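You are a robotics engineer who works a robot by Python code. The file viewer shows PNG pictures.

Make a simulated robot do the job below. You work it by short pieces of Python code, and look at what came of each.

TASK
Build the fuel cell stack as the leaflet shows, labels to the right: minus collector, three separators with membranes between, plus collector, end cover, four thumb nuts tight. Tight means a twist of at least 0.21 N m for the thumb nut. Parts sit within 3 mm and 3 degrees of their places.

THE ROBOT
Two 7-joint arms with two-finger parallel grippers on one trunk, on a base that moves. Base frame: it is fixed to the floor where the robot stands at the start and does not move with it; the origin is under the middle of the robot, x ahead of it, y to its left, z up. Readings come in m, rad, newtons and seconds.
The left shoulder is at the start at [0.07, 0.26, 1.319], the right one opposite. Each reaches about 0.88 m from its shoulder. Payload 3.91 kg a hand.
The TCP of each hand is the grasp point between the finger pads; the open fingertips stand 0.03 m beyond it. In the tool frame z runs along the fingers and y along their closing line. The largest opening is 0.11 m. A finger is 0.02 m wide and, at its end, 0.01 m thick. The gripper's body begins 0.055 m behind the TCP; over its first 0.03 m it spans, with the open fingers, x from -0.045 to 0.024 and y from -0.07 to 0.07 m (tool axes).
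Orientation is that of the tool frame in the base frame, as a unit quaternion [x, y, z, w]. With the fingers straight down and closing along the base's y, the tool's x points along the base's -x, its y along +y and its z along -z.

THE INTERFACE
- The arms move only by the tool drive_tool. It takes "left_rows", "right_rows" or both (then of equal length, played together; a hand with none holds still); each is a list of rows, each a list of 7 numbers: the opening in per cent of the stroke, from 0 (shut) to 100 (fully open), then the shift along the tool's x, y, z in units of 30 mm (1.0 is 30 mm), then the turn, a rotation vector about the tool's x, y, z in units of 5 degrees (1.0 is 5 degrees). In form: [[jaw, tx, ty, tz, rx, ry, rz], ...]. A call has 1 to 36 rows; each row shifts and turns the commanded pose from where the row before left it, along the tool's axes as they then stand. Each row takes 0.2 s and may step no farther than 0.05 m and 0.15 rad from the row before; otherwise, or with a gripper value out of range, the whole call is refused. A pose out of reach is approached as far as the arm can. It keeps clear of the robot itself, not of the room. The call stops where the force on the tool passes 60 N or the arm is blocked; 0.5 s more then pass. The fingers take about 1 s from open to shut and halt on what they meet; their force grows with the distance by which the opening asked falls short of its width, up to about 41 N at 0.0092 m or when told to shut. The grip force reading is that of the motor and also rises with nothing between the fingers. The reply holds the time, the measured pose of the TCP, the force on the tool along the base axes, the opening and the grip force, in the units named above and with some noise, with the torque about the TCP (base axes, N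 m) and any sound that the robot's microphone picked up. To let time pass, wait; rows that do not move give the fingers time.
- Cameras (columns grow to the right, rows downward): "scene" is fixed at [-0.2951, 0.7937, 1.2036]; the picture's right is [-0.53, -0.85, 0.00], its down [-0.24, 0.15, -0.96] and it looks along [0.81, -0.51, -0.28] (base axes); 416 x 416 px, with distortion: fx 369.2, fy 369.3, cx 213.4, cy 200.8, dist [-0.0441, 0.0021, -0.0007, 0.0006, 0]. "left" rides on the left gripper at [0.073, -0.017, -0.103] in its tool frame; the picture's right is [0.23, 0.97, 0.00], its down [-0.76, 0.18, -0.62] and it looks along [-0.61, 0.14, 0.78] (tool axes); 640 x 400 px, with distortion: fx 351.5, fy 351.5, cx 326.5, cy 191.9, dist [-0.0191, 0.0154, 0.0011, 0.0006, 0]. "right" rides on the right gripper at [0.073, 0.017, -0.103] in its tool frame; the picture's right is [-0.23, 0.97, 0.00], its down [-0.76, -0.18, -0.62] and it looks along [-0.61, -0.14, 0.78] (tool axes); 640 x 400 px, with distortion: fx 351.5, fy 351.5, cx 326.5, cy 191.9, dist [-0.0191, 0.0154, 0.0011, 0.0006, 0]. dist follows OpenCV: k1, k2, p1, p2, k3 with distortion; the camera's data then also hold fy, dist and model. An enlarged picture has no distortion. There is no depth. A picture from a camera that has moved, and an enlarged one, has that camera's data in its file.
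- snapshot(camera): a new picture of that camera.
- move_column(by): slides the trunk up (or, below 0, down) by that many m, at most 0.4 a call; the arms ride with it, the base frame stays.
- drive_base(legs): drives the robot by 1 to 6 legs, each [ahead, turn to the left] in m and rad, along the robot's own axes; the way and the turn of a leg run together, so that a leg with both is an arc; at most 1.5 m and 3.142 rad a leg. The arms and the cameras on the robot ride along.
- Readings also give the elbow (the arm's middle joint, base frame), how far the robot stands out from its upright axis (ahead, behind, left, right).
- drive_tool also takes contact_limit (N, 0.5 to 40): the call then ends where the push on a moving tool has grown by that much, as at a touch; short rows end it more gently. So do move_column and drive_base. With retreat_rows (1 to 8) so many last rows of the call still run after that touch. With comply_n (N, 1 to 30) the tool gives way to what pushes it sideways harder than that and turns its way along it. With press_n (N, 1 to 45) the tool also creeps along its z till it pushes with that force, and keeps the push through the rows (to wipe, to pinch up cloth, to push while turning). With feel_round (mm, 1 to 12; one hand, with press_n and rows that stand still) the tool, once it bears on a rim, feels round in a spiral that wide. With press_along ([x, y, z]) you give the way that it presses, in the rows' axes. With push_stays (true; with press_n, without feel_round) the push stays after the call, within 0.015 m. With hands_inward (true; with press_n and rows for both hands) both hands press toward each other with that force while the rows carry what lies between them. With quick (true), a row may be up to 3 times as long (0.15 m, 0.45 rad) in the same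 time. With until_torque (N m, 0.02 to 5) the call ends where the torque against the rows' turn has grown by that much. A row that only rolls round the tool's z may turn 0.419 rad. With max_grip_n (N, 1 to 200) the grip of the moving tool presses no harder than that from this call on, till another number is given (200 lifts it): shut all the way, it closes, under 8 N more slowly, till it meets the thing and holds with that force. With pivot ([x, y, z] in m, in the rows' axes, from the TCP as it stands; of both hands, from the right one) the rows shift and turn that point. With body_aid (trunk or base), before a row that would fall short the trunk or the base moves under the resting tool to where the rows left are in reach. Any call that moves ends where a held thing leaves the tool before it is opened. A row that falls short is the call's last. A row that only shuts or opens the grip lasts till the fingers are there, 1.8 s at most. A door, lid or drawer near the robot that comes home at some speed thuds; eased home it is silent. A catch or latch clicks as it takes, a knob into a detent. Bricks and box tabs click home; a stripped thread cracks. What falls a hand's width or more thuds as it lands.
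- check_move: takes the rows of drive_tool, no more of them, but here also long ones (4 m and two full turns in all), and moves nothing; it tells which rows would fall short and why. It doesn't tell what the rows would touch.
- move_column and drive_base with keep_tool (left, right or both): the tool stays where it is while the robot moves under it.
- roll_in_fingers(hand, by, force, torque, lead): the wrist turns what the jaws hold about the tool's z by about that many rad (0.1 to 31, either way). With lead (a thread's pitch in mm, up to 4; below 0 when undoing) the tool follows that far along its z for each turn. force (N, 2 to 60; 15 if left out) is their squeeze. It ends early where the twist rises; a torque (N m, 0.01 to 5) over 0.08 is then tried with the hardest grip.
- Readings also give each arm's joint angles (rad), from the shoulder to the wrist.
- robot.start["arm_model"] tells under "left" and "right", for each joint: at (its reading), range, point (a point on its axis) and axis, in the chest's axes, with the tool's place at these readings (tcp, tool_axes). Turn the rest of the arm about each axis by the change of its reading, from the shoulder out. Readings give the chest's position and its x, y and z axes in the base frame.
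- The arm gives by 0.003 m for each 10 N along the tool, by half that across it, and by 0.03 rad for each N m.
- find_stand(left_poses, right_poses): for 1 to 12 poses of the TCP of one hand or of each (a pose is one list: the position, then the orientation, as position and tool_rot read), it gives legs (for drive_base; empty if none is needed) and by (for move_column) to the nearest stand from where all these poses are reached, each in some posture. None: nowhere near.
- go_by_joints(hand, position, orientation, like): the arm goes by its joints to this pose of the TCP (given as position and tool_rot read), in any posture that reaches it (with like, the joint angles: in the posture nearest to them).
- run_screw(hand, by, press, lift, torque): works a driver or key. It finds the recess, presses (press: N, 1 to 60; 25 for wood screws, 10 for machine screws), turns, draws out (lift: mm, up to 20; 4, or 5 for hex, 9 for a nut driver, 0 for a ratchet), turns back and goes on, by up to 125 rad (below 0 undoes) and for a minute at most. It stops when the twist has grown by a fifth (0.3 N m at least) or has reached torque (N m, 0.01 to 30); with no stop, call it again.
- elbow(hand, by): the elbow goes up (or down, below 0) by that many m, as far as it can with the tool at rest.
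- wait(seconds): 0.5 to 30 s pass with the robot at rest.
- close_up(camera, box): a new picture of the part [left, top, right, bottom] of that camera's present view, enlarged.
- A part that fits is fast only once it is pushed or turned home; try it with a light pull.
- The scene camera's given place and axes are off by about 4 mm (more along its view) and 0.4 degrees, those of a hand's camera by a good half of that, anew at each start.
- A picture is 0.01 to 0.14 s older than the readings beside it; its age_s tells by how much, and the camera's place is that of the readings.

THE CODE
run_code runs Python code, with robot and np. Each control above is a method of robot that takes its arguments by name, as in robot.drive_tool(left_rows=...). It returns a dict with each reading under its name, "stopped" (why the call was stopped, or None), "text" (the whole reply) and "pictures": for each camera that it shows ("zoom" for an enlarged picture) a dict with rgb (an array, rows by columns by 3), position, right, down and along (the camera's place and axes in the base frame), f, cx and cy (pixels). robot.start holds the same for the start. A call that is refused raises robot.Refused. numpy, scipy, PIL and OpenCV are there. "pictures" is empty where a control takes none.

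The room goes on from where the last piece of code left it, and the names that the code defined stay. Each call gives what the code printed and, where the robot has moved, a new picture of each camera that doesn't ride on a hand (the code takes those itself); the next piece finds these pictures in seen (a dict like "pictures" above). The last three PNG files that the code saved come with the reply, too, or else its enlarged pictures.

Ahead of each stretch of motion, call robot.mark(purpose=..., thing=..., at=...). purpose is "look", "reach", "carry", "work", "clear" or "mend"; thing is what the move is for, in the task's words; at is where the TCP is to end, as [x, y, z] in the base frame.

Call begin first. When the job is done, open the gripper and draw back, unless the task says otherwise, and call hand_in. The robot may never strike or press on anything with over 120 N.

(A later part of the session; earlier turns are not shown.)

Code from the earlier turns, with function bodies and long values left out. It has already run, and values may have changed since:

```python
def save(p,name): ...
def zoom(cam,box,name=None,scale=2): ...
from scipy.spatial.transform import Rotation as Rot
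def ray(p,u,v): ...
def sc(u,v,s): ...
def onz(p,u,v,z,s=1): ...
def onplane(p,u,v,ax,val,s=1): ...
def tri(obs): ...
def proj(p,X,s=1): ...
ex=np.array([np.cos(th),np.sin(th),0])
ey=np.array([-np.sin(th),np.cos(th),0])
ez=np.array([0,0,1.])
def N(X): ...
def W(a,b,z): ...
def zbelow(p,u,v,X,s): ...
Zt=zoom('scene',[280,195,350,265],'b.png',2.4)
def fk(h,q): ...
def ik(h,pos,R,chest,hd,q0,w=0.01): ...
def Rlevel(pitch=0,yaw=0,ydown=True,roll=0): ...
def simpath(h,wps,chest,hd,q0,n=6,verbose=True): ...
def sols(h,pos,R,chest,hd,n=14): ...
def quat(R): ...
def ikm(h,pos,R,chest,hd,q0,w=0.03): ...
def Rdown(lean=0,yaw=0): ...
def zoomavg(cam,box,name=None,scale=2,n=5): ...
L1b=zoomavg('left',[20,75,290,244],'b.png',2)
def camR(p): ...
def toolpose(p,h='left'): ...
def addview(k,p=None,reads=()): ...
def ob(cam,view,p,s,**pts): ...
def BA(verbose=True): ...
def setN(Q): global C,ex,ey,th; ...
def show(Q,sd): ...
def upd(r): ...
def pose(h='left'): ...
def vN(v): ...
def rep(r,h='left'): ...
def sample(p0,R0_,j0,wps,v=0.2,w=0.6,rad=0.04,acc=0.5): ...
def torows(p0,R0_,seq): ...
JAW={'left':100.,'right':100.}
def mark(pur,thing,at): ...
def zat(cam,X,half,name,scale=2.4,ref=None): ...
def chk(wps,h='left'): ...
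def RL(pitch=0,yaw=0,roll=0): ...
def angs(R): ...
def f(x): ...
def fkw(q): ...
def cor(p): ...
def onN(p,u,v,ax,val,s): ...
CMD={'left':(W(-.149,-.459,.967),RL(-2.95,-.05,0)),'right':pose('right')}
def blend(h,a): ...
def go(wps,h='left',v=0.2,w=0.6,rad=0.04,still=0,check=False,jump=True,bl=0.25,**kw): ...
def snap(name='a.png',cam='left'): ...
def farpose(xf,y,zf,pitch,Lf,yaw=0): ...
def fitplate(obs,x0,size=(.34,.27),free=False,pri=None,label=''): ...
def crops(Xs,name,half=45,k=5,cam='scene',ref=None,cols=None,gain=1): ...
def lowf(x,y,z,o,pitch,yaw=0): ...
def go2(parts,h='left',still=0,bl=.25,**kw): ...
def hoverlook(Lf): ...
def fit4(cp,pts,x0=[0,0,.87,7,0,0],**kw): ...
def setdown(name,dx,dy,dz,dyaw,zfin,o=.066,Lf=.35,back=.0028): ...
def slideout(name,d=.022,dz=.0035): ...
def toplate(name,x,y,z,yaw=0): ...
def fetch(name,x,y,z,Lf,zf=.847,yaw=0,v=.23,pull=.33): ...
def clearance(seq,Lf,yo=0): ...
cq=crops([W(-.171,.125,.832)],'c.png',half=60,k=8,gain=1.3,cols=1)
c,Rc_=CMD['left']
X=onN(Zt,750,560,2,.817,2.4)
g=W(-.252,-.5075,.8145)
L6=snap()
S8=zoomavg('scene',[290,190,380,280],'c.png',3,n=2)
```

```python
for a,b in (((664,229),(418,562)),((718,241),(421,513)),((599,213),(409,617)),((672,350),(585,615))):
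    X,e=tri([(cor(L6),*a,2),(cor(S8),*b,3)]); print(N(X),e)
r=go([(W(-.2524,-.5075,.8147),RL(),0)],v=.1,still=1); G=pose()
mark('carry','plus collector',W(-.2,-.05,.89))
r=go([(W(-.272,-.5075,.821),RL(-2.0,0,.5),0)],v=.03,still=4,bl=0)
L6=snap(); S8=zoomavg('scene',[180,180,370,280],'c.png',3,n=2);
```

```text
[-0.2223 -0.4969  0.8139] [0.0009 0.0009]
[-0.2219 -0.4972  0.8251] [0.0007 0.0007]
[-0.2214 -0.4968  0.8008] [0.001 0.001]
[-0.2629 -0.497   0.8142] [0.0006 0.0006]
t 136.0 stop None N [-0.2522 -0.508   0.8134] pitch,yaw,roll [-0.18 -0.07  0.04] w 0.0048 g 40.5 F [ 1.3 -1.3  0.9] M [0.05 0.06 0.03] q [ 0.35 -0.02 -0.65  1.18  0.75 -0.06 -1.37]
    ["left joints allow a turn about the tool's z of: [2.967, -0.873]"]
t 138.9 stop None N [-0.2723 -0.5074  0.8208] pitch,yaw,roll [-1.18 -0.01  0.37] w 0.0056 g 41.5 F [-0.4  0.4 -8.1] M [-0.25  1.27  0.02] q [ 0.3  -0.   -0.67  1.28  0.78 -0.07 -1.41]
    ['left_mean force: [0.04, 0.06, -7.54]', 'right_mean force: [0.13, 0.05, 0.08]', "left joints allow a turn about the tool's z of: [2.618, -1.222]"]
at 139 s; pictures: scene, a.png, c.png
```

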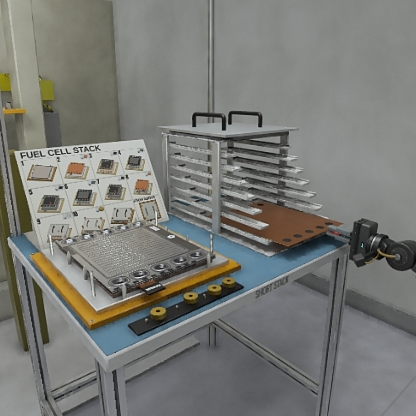

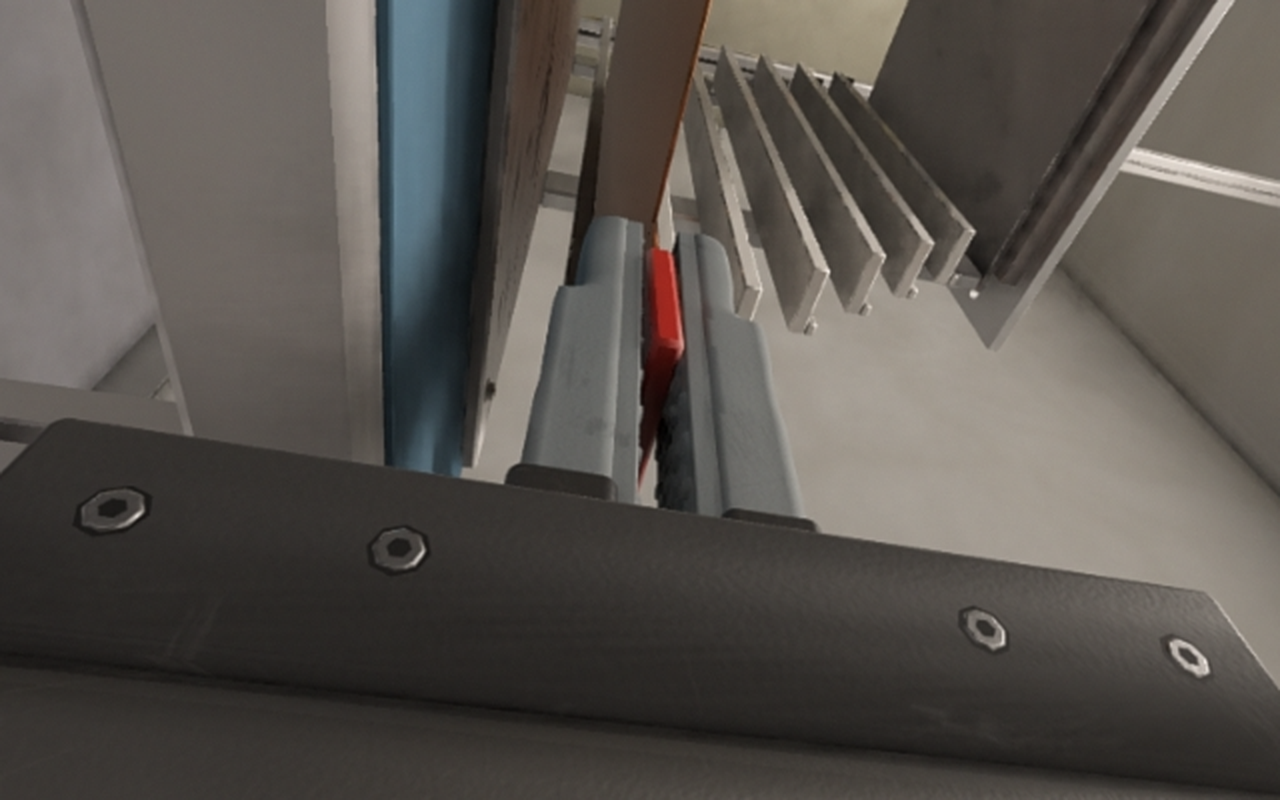

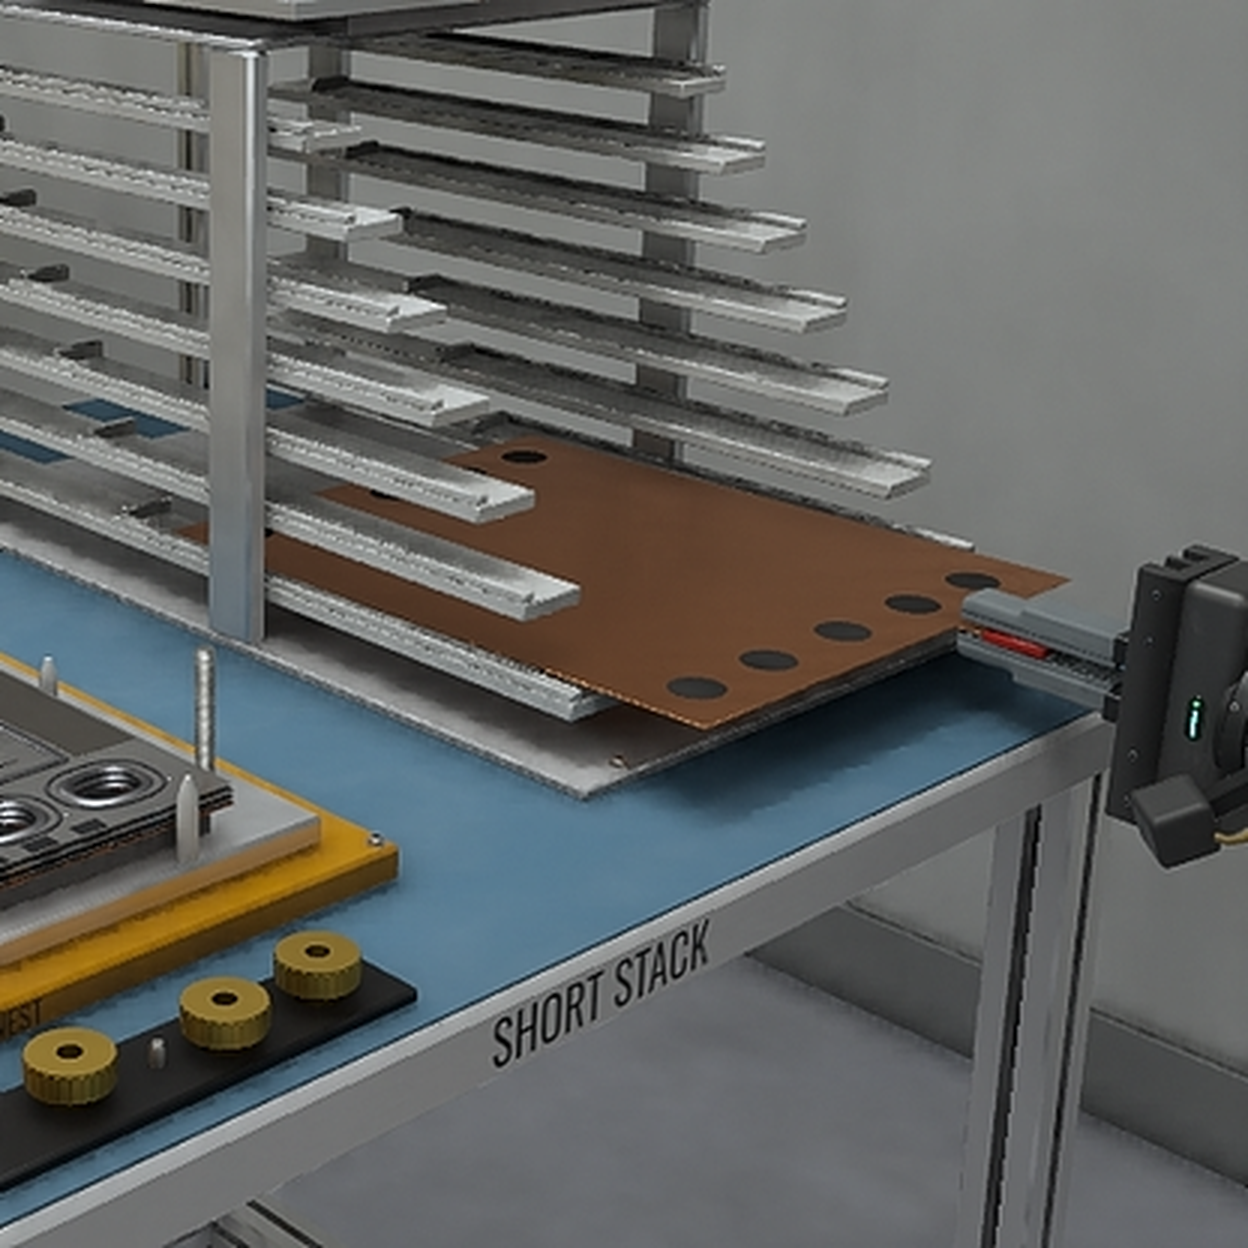

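```python
r=go([(W(-.32,-.5075,.822),RL(-8.5,0,.8),0)],v=.04,w=.08,still=6,bl=0)
L6=snap(); S8=zoomavg('scene',[180,180,380,280],'c.png',3,n=2); zoomavg('left',[270,90,400,190],'b.png',2,n=2);
```

```text
t 142.2 stop None N [-0.3202 -0.509   0.8224] pitch,yaw,roll [-8.41  0.    0.94] w 0.0087 g 40.8 F [ 0.6  0.  -7.7] M [-0.38  1.58  0.03] q [ 0.2   0.   -0.72  1.33  0.87  0.1  -1.43]
    ['left_mean force: [0.07, -0.1, -8.16]', 'right_mean force: [-0.18, -0.25, 0.03]', "left joints allow a turn about the tool's z of: [1.92, -1.571]"]
at 142 s; pictures: scene, a.png, c.png, b.png
```

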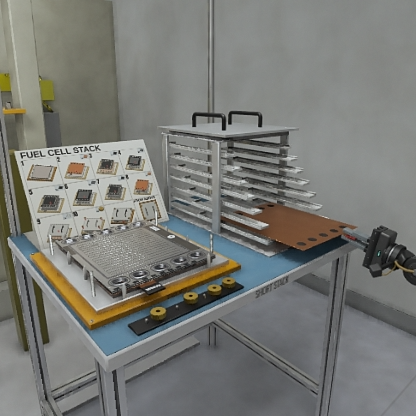

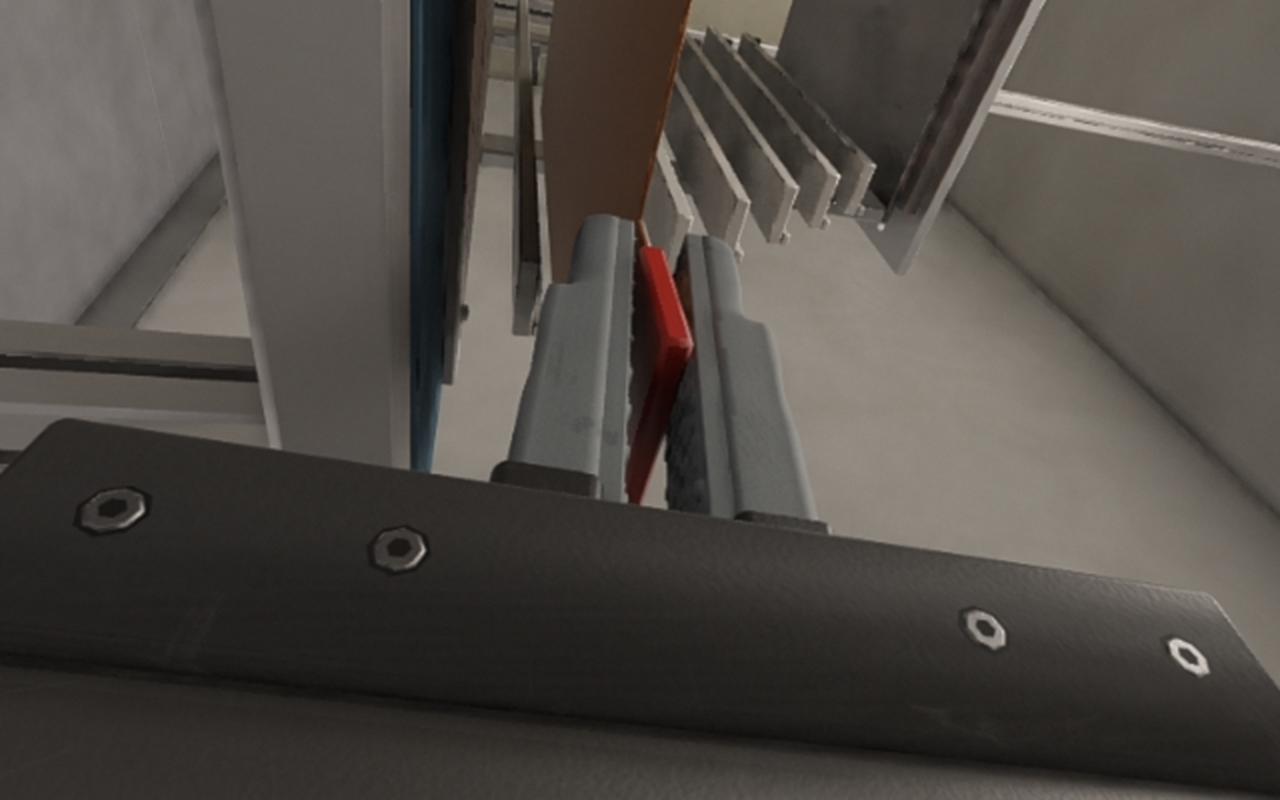

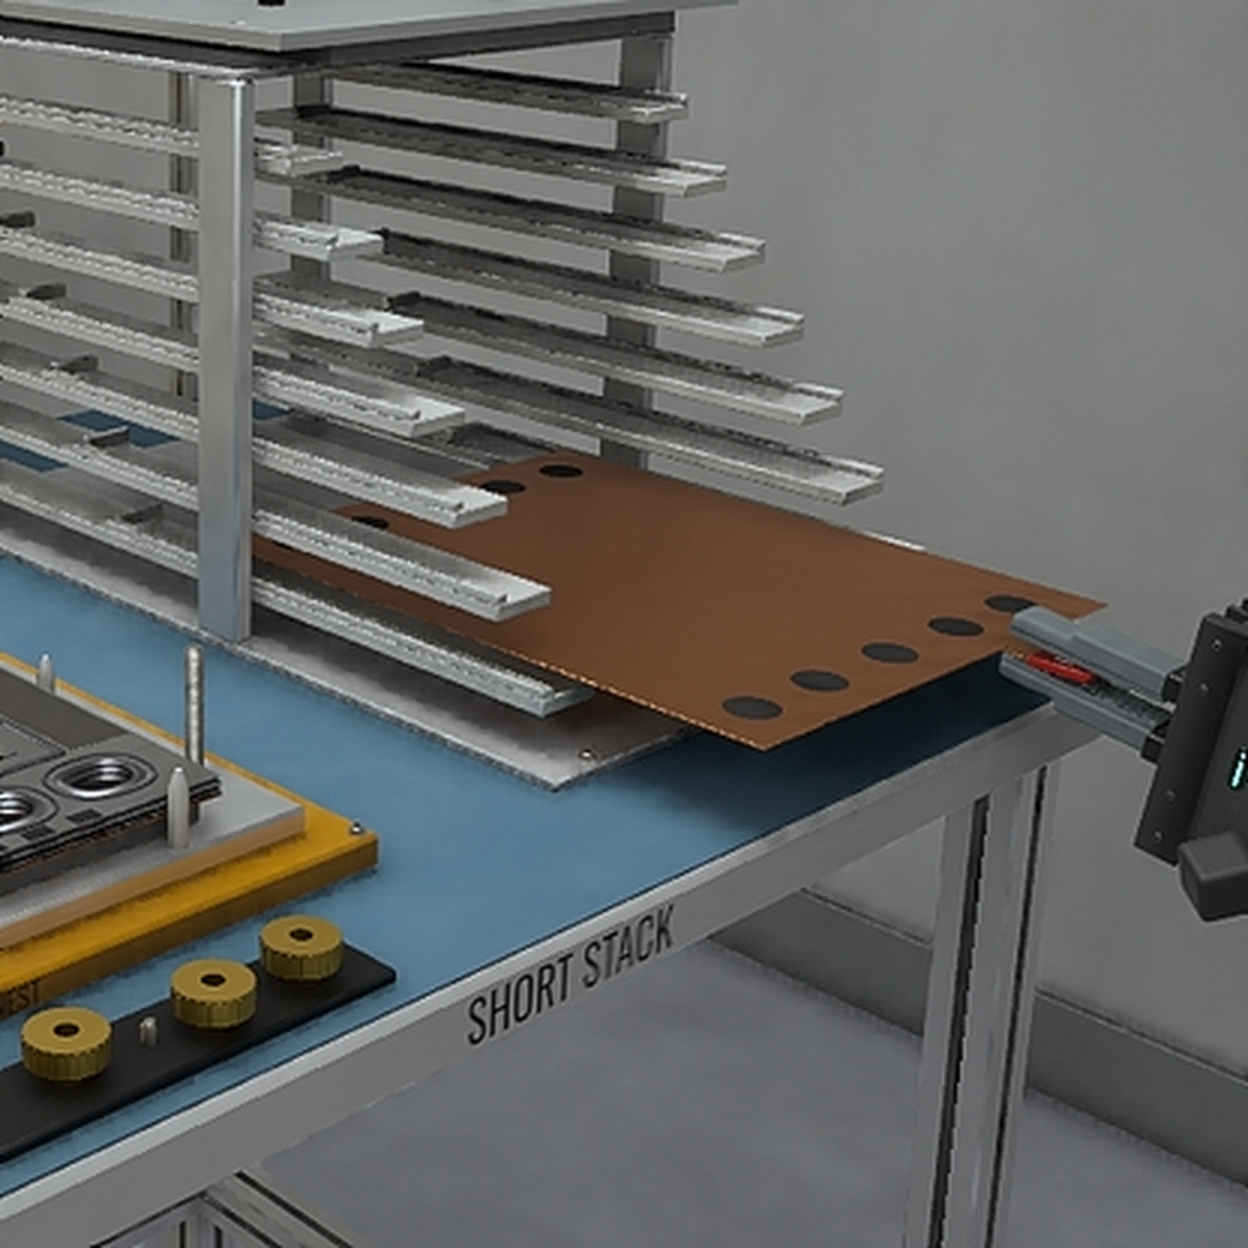

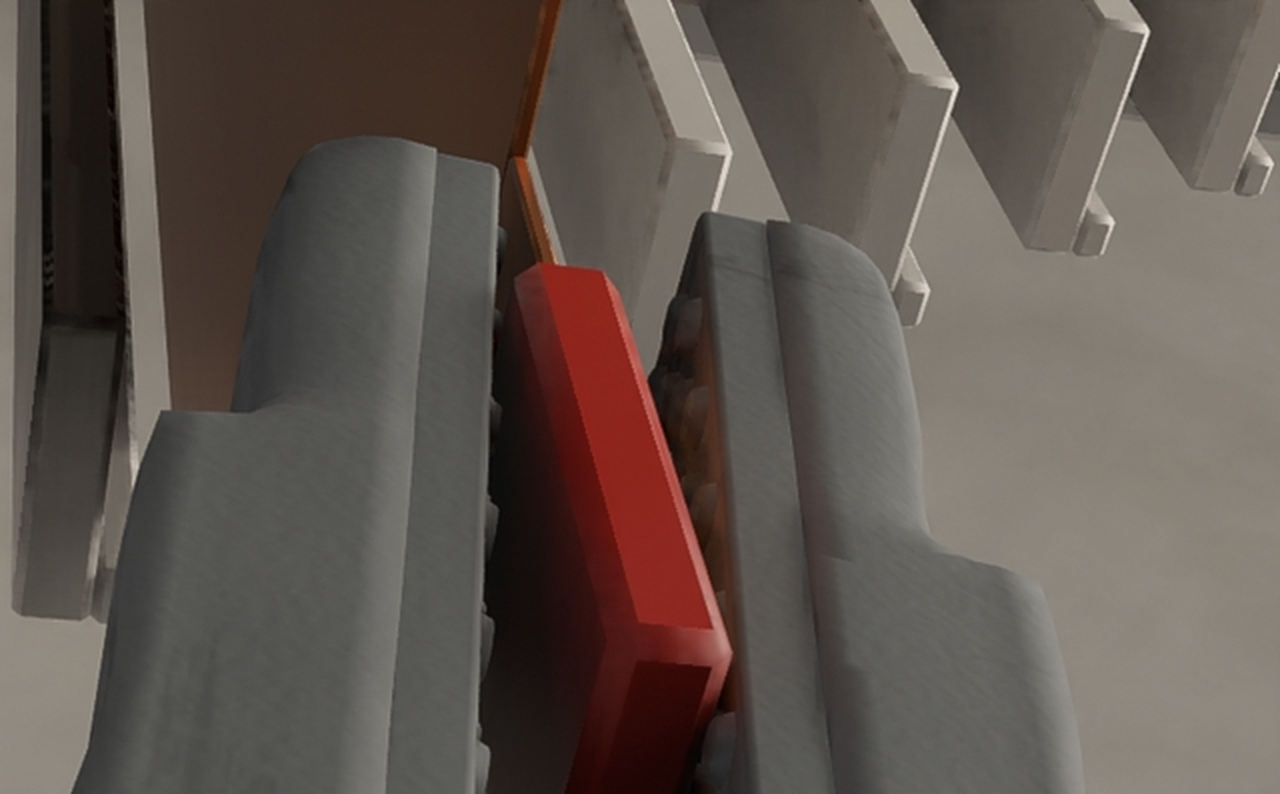

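```python
x=fitplate([(S8,3,'NL',(766,749)),(S8,3,'NR',(1107,604)),(S8,3,'FR',(563,451))],[-.12,-.46,.823,0,0,0],pri=[.002,.002,.004,2,.3,2])
DR=8.3; YO=.0485; Lf=.371
def RP(pitch,yaw=0): return RL(pitch-DR,yaw,.8)
hp=W(.166,-YO,.852)-RL(7)[:,2]*Lf; print(N(hp))
wp=[(W(-.565,-.5075,.825),RP(0),0,.04),(W(-.55,-.36,.89),RP(0),0,.06),(W(-.50,-.14,.92),RP(2),0,.10),(W(-.30,-YO,.925),RP(5),0,.08),(hp,RP(7),0)]
seq=sample(*CMD['left'],0,wp,v=.15,acc=.8)
print(len(seq),clearance([(p,Rot.from_rotvec(ey*np.radians(DR)).as_matrix()@R,j) for p,R,j in seq],Lf,YO))
print(robot.check_move(left_rows=torows(*CMD['left'],seq[::2]+seq[-1:]))['text'])
```

```text
centre,pitch,yaw,roll [-0.1182 -0.4587  0.8226  0.1296  0.2426  0.5632] res [-0.1  0.   0.1  0.   0.3 -0.   0.9  0.7 -0.1  0.1  0.8  0.3]
    {'FL': array([ 0.0513, -0.3229,  0.8235]), 'FR': array([ 0.0524, -0.5929,  0.8208]), 'NL': array([-0.2887, -0.3244,  0.8243]), 'NR': array([-0.2876, -0.5944,  0.8216])}
[-0.2022 -0.0485  0.8972]
35 [ 7.  7.  7.  7.  8.  8.  8.  8.  9. 17. 30. 39. 40. 42. 44. 45. 44. 38.
 31. 30. 40. 41. 41. 42. 42. 42. 42. 42. 42. 35. 18. 17. 17. 17. 17.]
every row is in reach
at 142 s; pictures: scene
```

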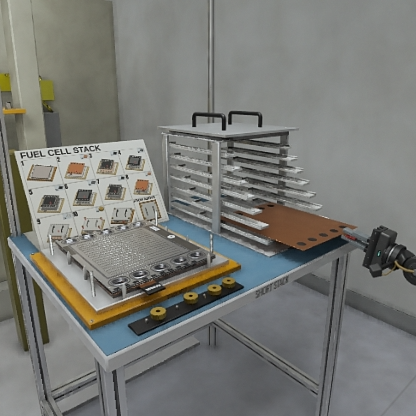

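```python
DR=8.5
def RP(pitch,yaw=0): return RL(pitch-DR,yaw,.5)
mark('carry','plus collector',hp)
r=go([(W(-.47,-.5075,.824),RP(0),0)],v=.12)
zoomavg('left',[270,90,400,190],'b.png',2,n=2);
```

```text
t 144.4 stop None N [-0.4708 -0.5085  0.8233] pitch,yaw,roll [-8.45  0.32  0.62] w 0.0088 g 41.0 F [ 0.2  0.1 -8.1] M [-0.4   1.49  0.02] q [-0.1   0.06 -0.88  1.69  1.02  0.18 -1.61]
    ["left joints allow a turn about the tool's z of: [1.396, -2.793]"]
at 144 s; pictures: scene, b.png
```

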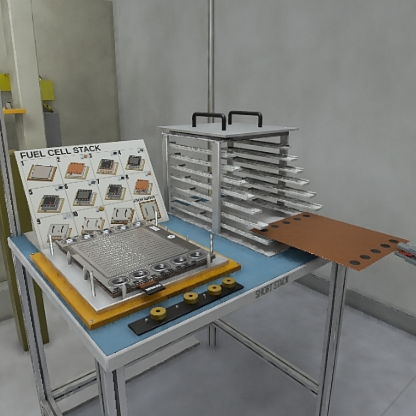

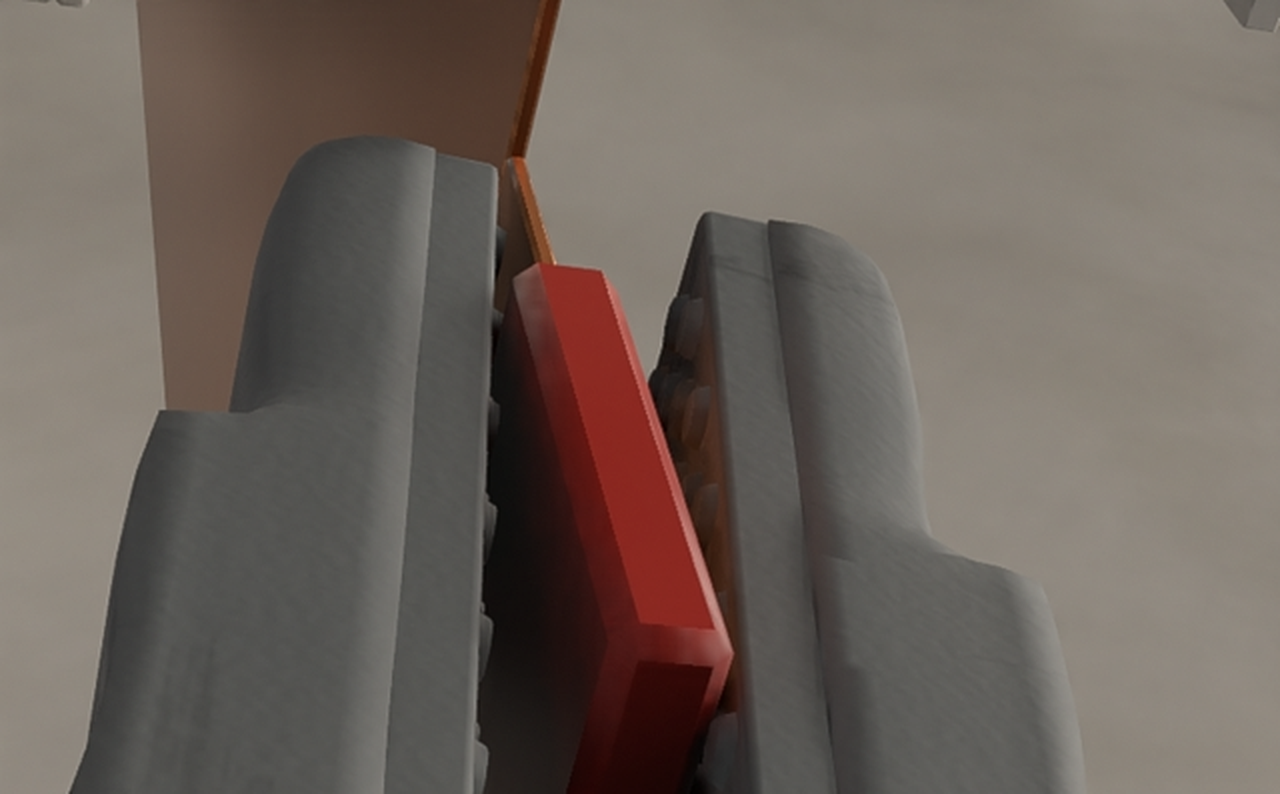

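```python
hp=W(.166,-YO,.853)-RL(7)[:,2]*Lf
wp=[(W(-.565,-.5075,.826),RP(0),0,.05),(W(-.55,-.34,.89),RP(0),0,.08),(W(-.50,-.14,.92),RP(2),0,.10),(W(-.32,-YO,.922),RP(5),0,.08),(hp,RP(7),0)]
mark('carry','plus collector',hp)
r=go2([(wp,dict(v=.135,acc=.9))],still=2)
p,R=pose(); Rp=Rot.from_rotvec(ey*np.radians(DR)).as_matrix()@R
Xs=[p+Rp[:,2]*a+Rp[:,0]*(b+YO) for a,b in ((Lf,.135),(Lf,-.135),(Lf-.34,.135),(Lf-.34,-.135))]; print([N(x) for x in Xs])
cp=crops(Xs,'a.png',gain=1.3); S7=zoomavg('scene',[40,160,260,340],'b.png',3,n=2); zoomavg('left',[270,90,400,190],'c.png',2,n=2);
```

```text
rows 35
t 152.1 stop None N [-0.2018 -0.0466  0.8956] pitch,yaw,roll [-1.38 -0.07  0.76] w 0.0093 g 41.1 F [-0.4  0.6 -8.8] M [-0.37  1.57  0.01] q [ 0.4   0.93 -0.69  1.18  0.45  0.02 -0.47]
    ['left_mean force: [0.0, -0.01, -8.67]', 'right_mean force: [0.17, 0.12, 0.19]', "left joints allow a turn about the tool's z of: [2.967, -6.283]"]
[array([0.1669, 0.1364, 0.852 ]), array([ 0.1661, -0.1336,  0.8485]), array([-0.1705,  0.1368,  0.8941]), array([-0.1713, -0.1332,  0.8906])]
at 152 s; pictures: scene, a.png, b.png, c.png
```

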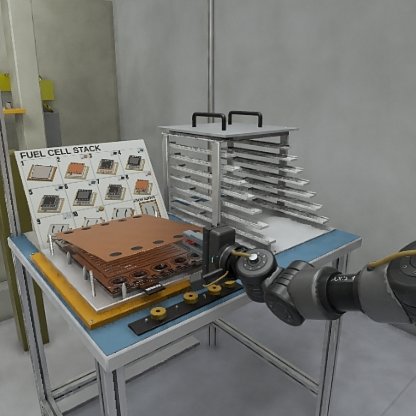

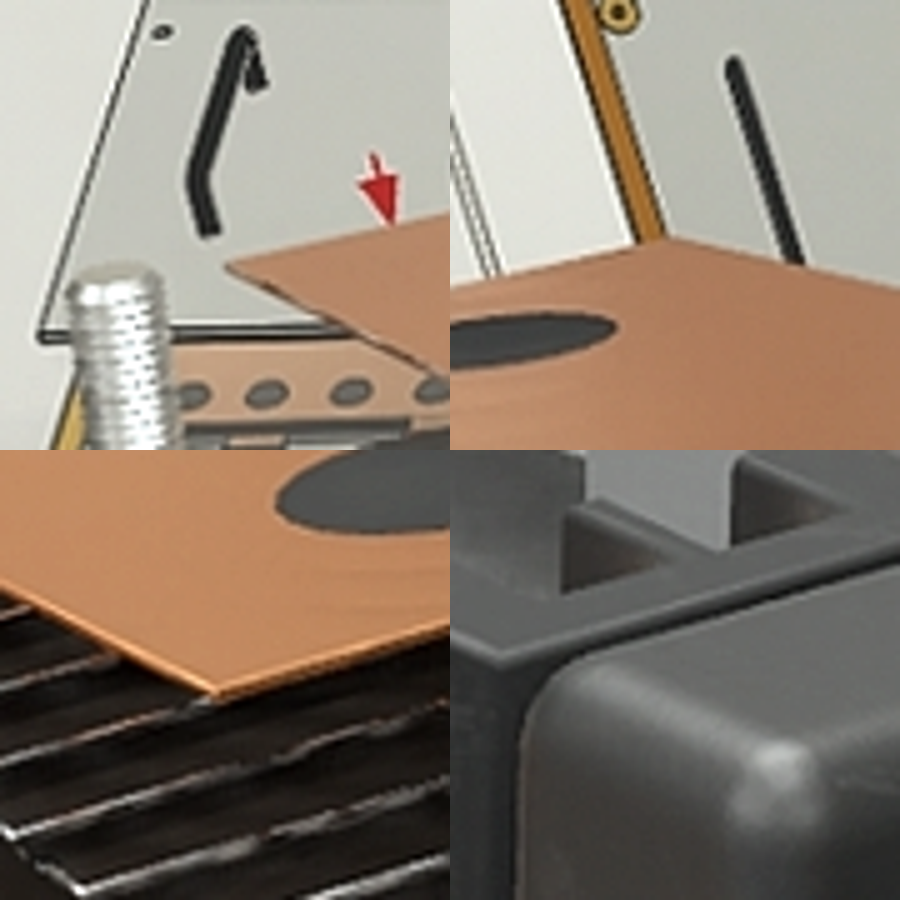

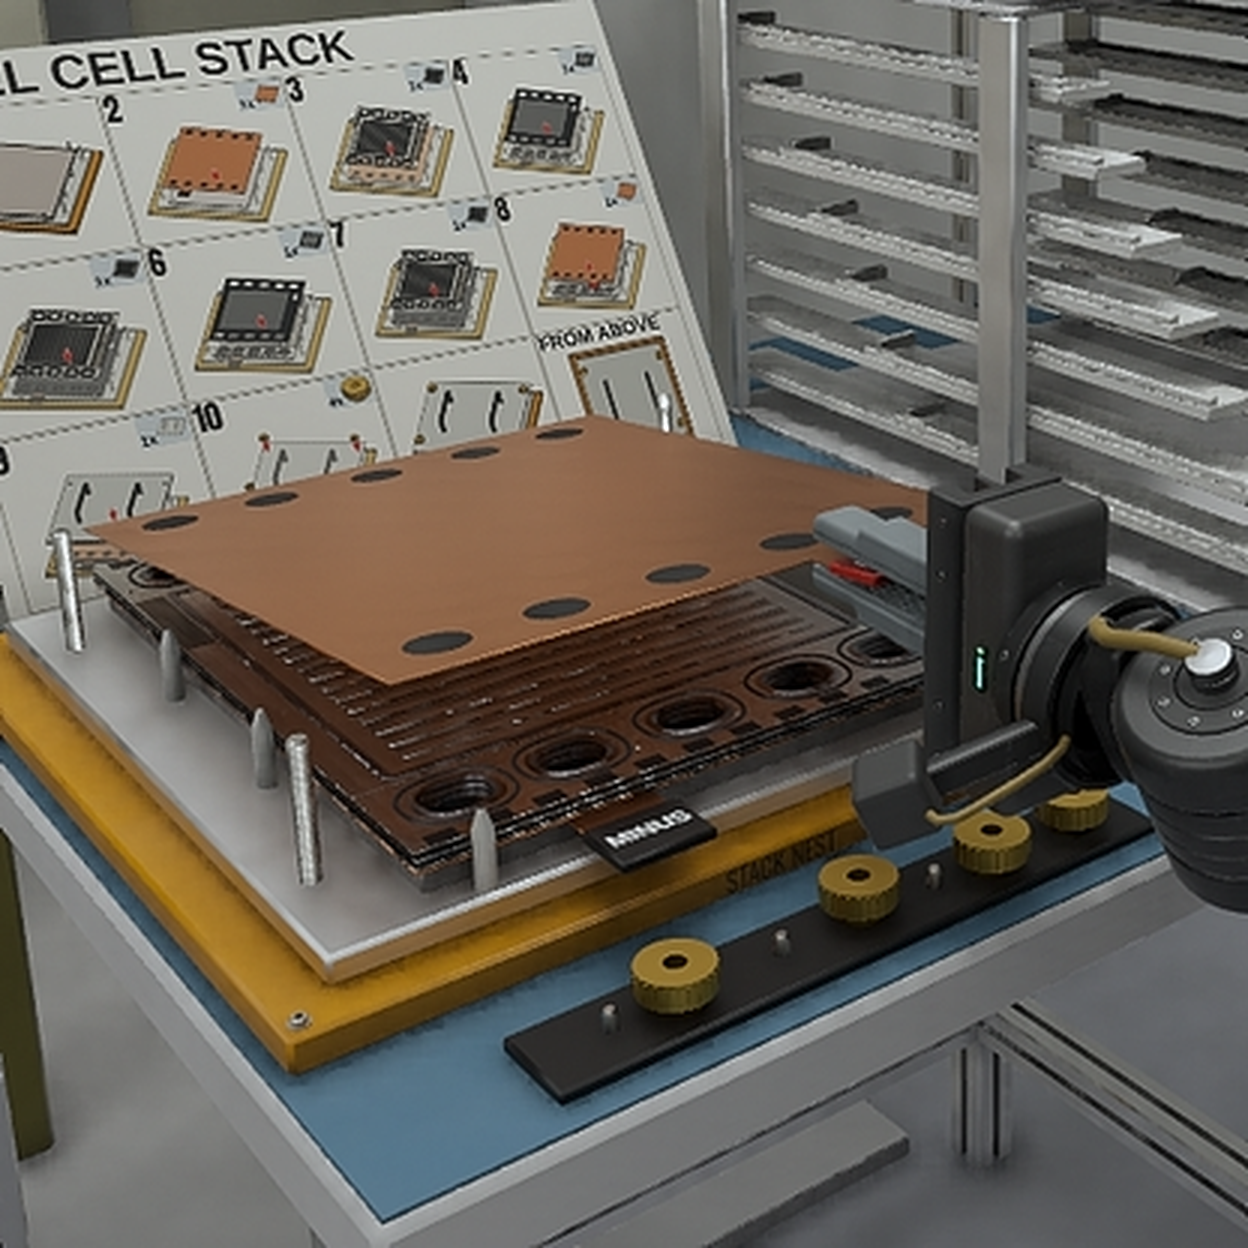

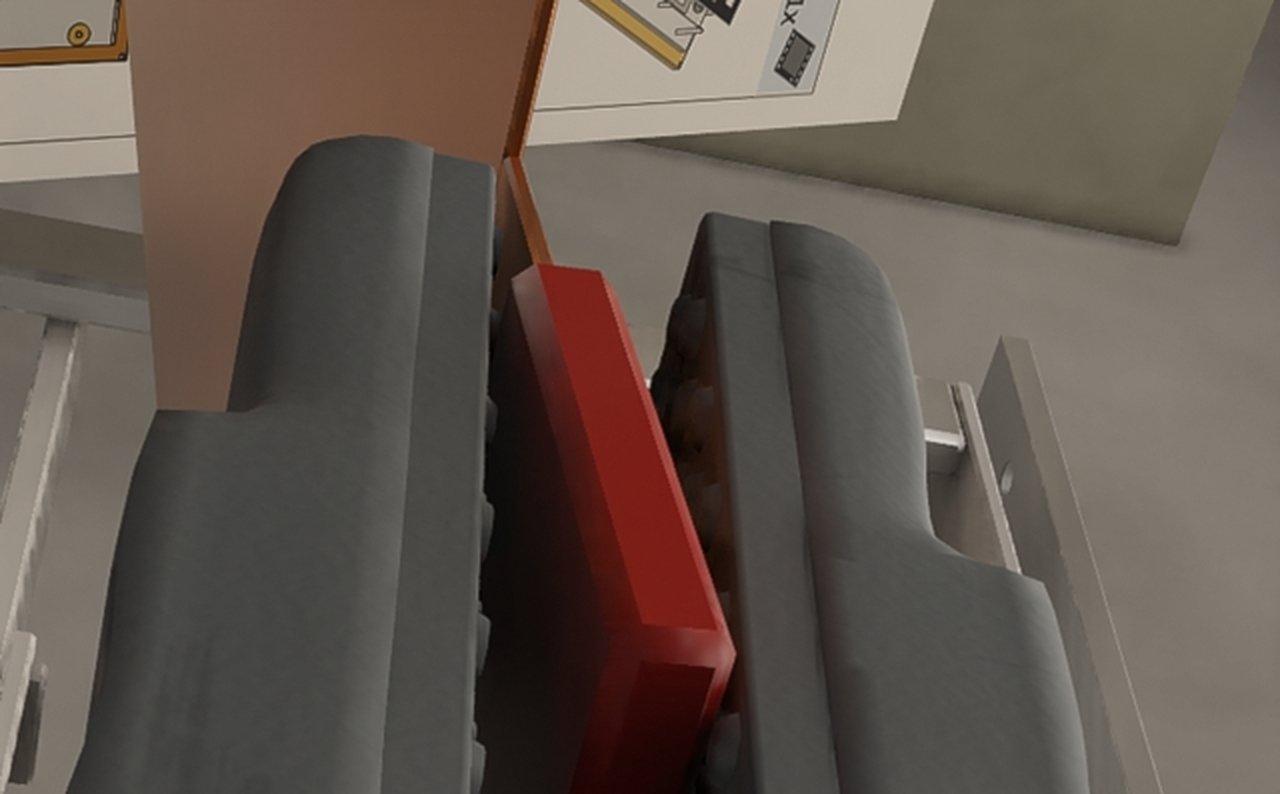

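```python
x=fit4(cp,[(222,262),(670,236),(217,690),None],x0=[-.002,.0016,.8713,7.3,0,.3],pri=[.003,.003,.002,1,.5,.5])
Lz=zoomavg('left',[270,90,400,190],None,2,n=1)
print(onN(Lz,513,157,1,-.0365,2), N(CMD['left'][0]),angs(CMD['left'][1]))
cq=crops([W(-.171,-.036,.893)],'c.png',half=60,k=8,gain=1.3,cols=1)
```

```text
centre,pitch,yaw,roll [-0.0024  0.0025  0.8706  7.5638 -0.0899  0.2381] res [ 0.  -0.  -0.  -0.   0.  -0.  -0.1  0.3 -0.4  0.3 -0.2 -0.1]
    {'FL': array([0.1664, 0.1373, 0.8488]), 'FR': array([ 0.1658, -0.1327,  0.8477]), 'NL': array([-0.1707,  0.1378,  0.8935]), 'NR': array([-0.1713, -0.1322,  0.8924])}
[-0.1745 -0.0365  0.8924] [-0.2021 -0.048   0.8976] [-1.47 -0.02  0.57]
at 152 s; pictures: c.png
```

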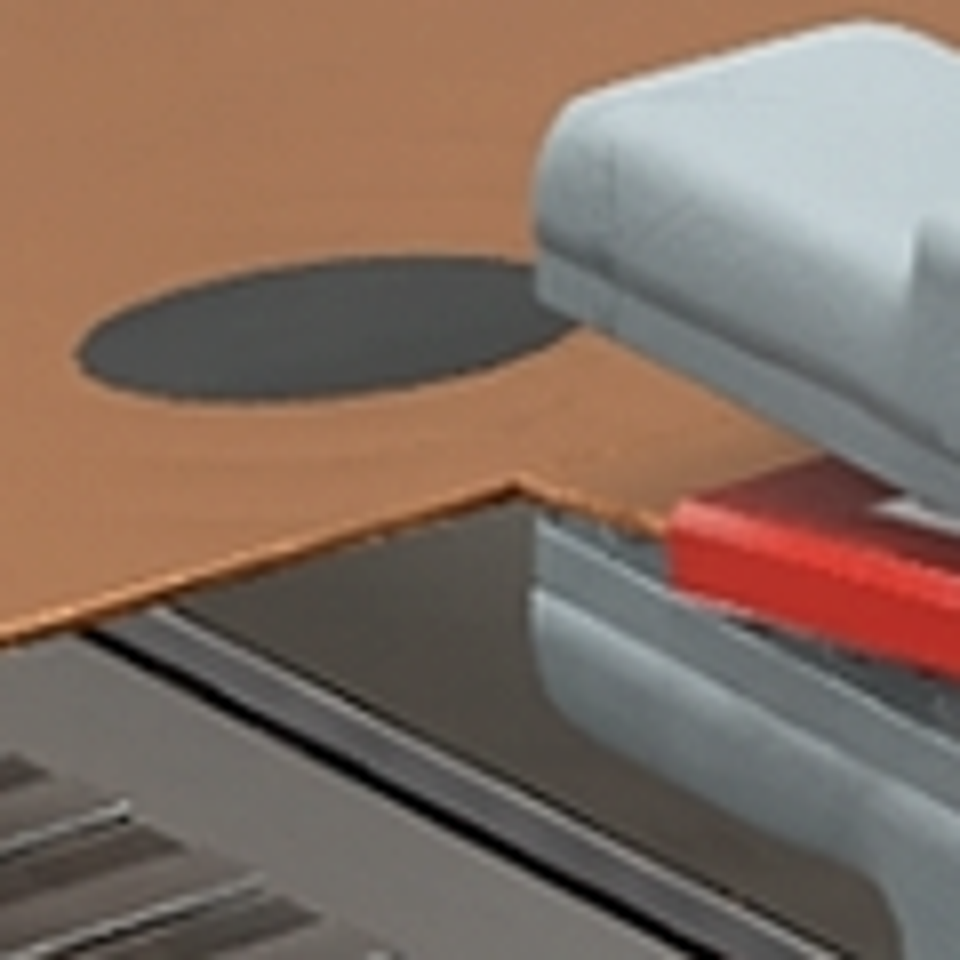

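```python
print(onN(cq[0],518,480,2,.8929,8), N(tri([(cor(cq[0]),518,484,8),(cor(Lz),513,157,2)])[0]))
c,Rc_=CMD['left']; Rt=Rot.from_rotvec(ez*np.radians(.08)).as_matrix()@Rc_
t1=c+.0018*ex-.002*ey-.007*ez; t2=c+.0036*ex-.002*ey-.0225*ez; n=N(t2)
mark('carry','plus collector',W(-.205,-.05,.871))
r=go([(t1,Rt,0),(t2,Rt,0)],v=.03,still=2,bl=0)
S6=zoomavg('scene',[40,185,230,335],'b.png',3,n=2)
```

```text
[-0.1718 -0.0374  0.8929] [-0.1716 -0.0377  0.8926]
t 154.6 stop None N [-0.1995 -0.0493  0.8754] pitch,yaw,roll [-1.48  0.38  0.52] w 0.0092 g 41.1 F [ 0.5 -0.4 -7. ] M [-0.44  1.33  0.02] q [ 0.41  0.88 -0.69  1.09  0.46  0.07 -0.48]
    ['left_mean force: [0.12, -0.36, -7.58]', 'right_mean force: [-0.07, 0.12, -0.07]', "left joints allow a turn about the tool's z of: [3.316, -6.283]"]
at 155 s; pictures: scene, b.png
```

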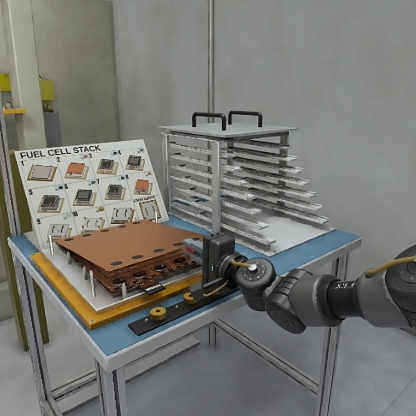

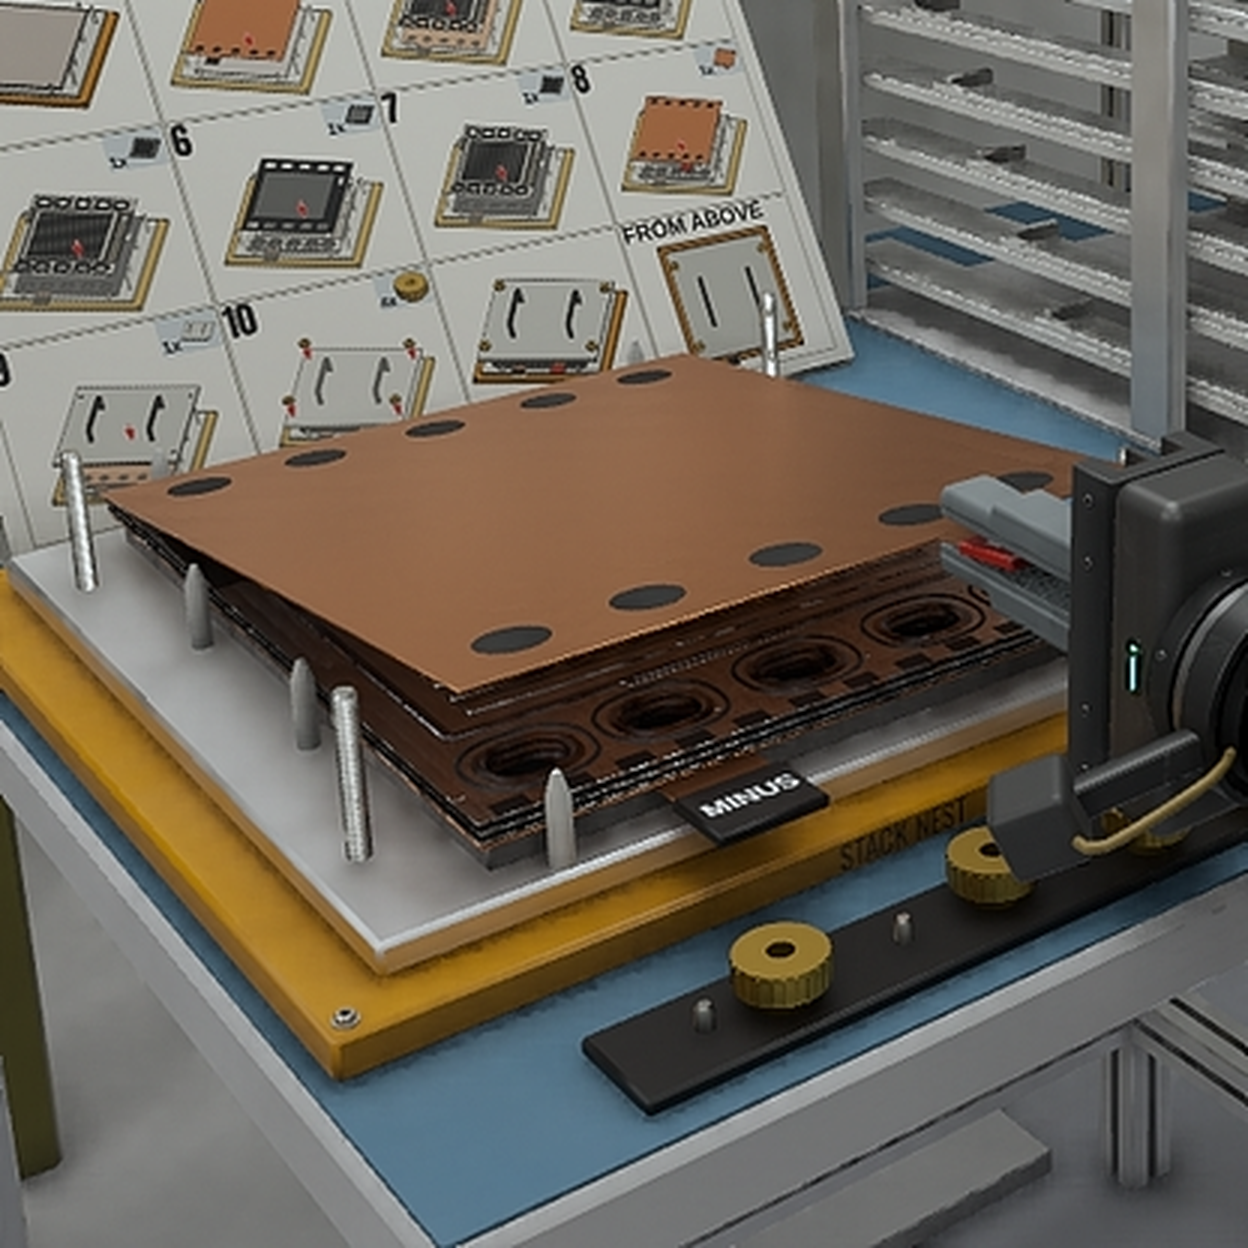

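```python
print(onN(S6,103,495,2,.8285,3),onN(S6,456,692,2,.8722,3))
n=N(CMD['left'][0]); x0,y0=n[0],n[1]; print(n)
JAW['left']=6
wp=[lowf(x0-.0015,y0,.857,.035,2,.06),lowf(x0-.0033,y0,.840,.065,5,.06)]
r=go(wp,v=.02,w=.09,jump=False,still=2,bl=0)
L6=snap(); cp=crops([W(.17,.135,.8285),W(.17,-.135,.8285),W(-.171,.13,.842),W(-.171,-.037,.84)],'b.png',gain=1.3)
```

```text
[0.1665 0.1364 0.8285] [-0.1689  0.1373  0.8722]
[-0.1985 -0.05    0.8751]
t 156.9 stop None N [-0.1999 -0.0495  0.8744] pitch,yaw,roll [4.83 0.23 0.02] w 0.0638 g 1.7 F [ 0.5 -0.4 -3.5] M [ 0.02 -0.12 -0.02] q [ 0.39  0.91 -0.64  1.17  0.31 -0.02 -0.49]
    ['left_mean force: [1.01, 0.21, -3.83]', 'right_mean force: [0.23, -0.15, -0.18]', "left joints allow a turn about the tool's z of: [2.967, -6.283]"]
at 157 s; pictures: scene, a.png, b.png
```

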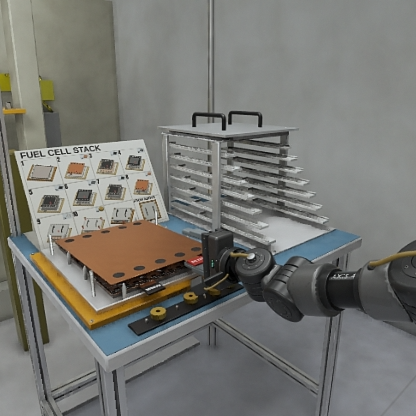

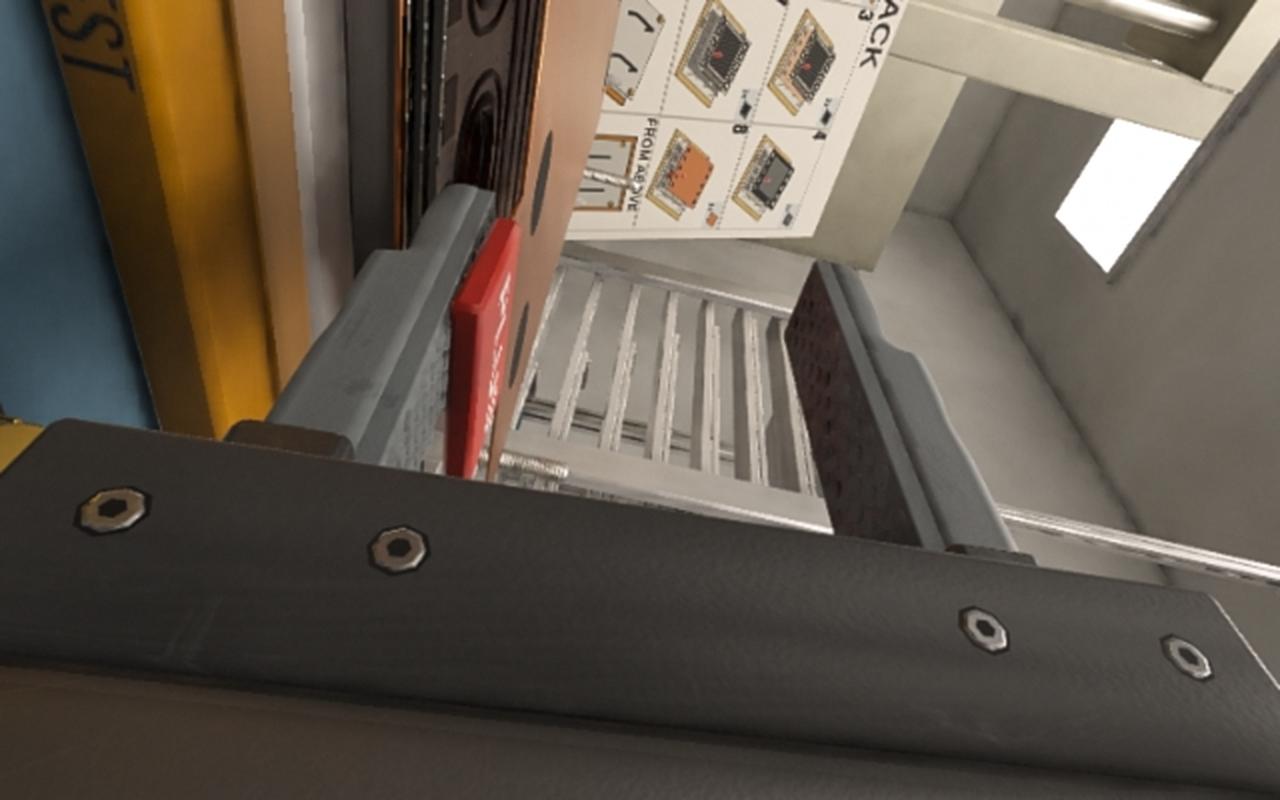

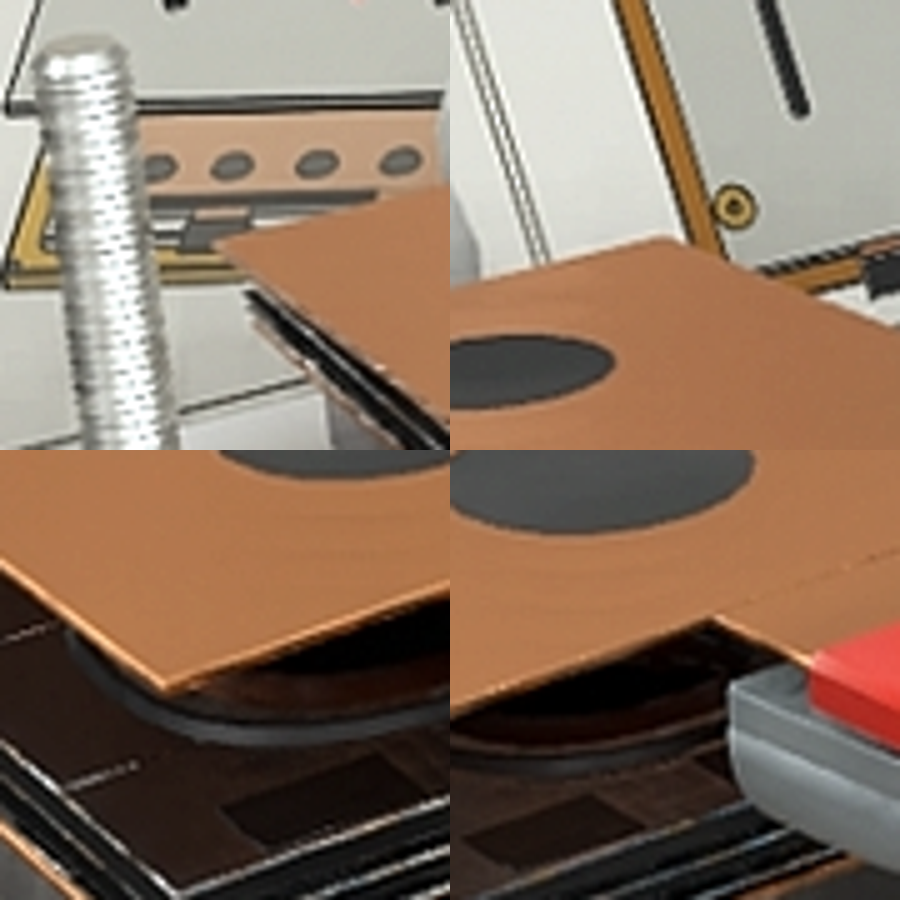

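```python
print(onN(cp[0],213,242,2,.8285,5),onN(cp[1],665,235,2,.8285,5)); NLc=onN(cp[2],167,685,2,.8452,5); print(NLc,onN(cp[3],713,615,2,.8452,5))
assert NLc[0]>-.1735 and NLc[1]<.1385
wp=[lowf(x0-.0036,y0-.0012,.831,.08,5,.06),lowf(x0-.0095,y0-.0015,.8215,.096,5,.06)]
r=go(wp,v=.012,w=.09,jump=False,still=2,bl=0)
L6=snap(); cp=crops([W(.17,.135,.8285),W(-.05,.14,.83),W(-.171,.125,.828),W(-.171,-.037,.828)],'b.png',gain=1.3); S6=zoomavg('scene',[40,185,230,335],'c.png',3,n=2)
```

```text
[0.1668 0.1373 0.8285] [ 0.1688 -0.1328  0.8285]
[-0.1747  0.1357  0.8452] [-0.1732 -0.039   0.8452]
Traceback (most recent call last):
  File "code70", line 3, in <module>
    assert NLc[0]>-.1735 and NLc[1]<.1385
           ^^^^^^^^^^^^^^^^^^^^^^^^^^^^^^
AssertionError
at 157 s; pictures: none, as the robot has not moved
```

```python
Lz=zoomavg('left',[170,0,330,130],'a.png',2,n=2)
cq=crops([W(-.171,.122,.834)],'c.png',half=65,k=8,gain=1.3,cols=1)
```

```text
at 157 s; pictures: a.png, c.png
```

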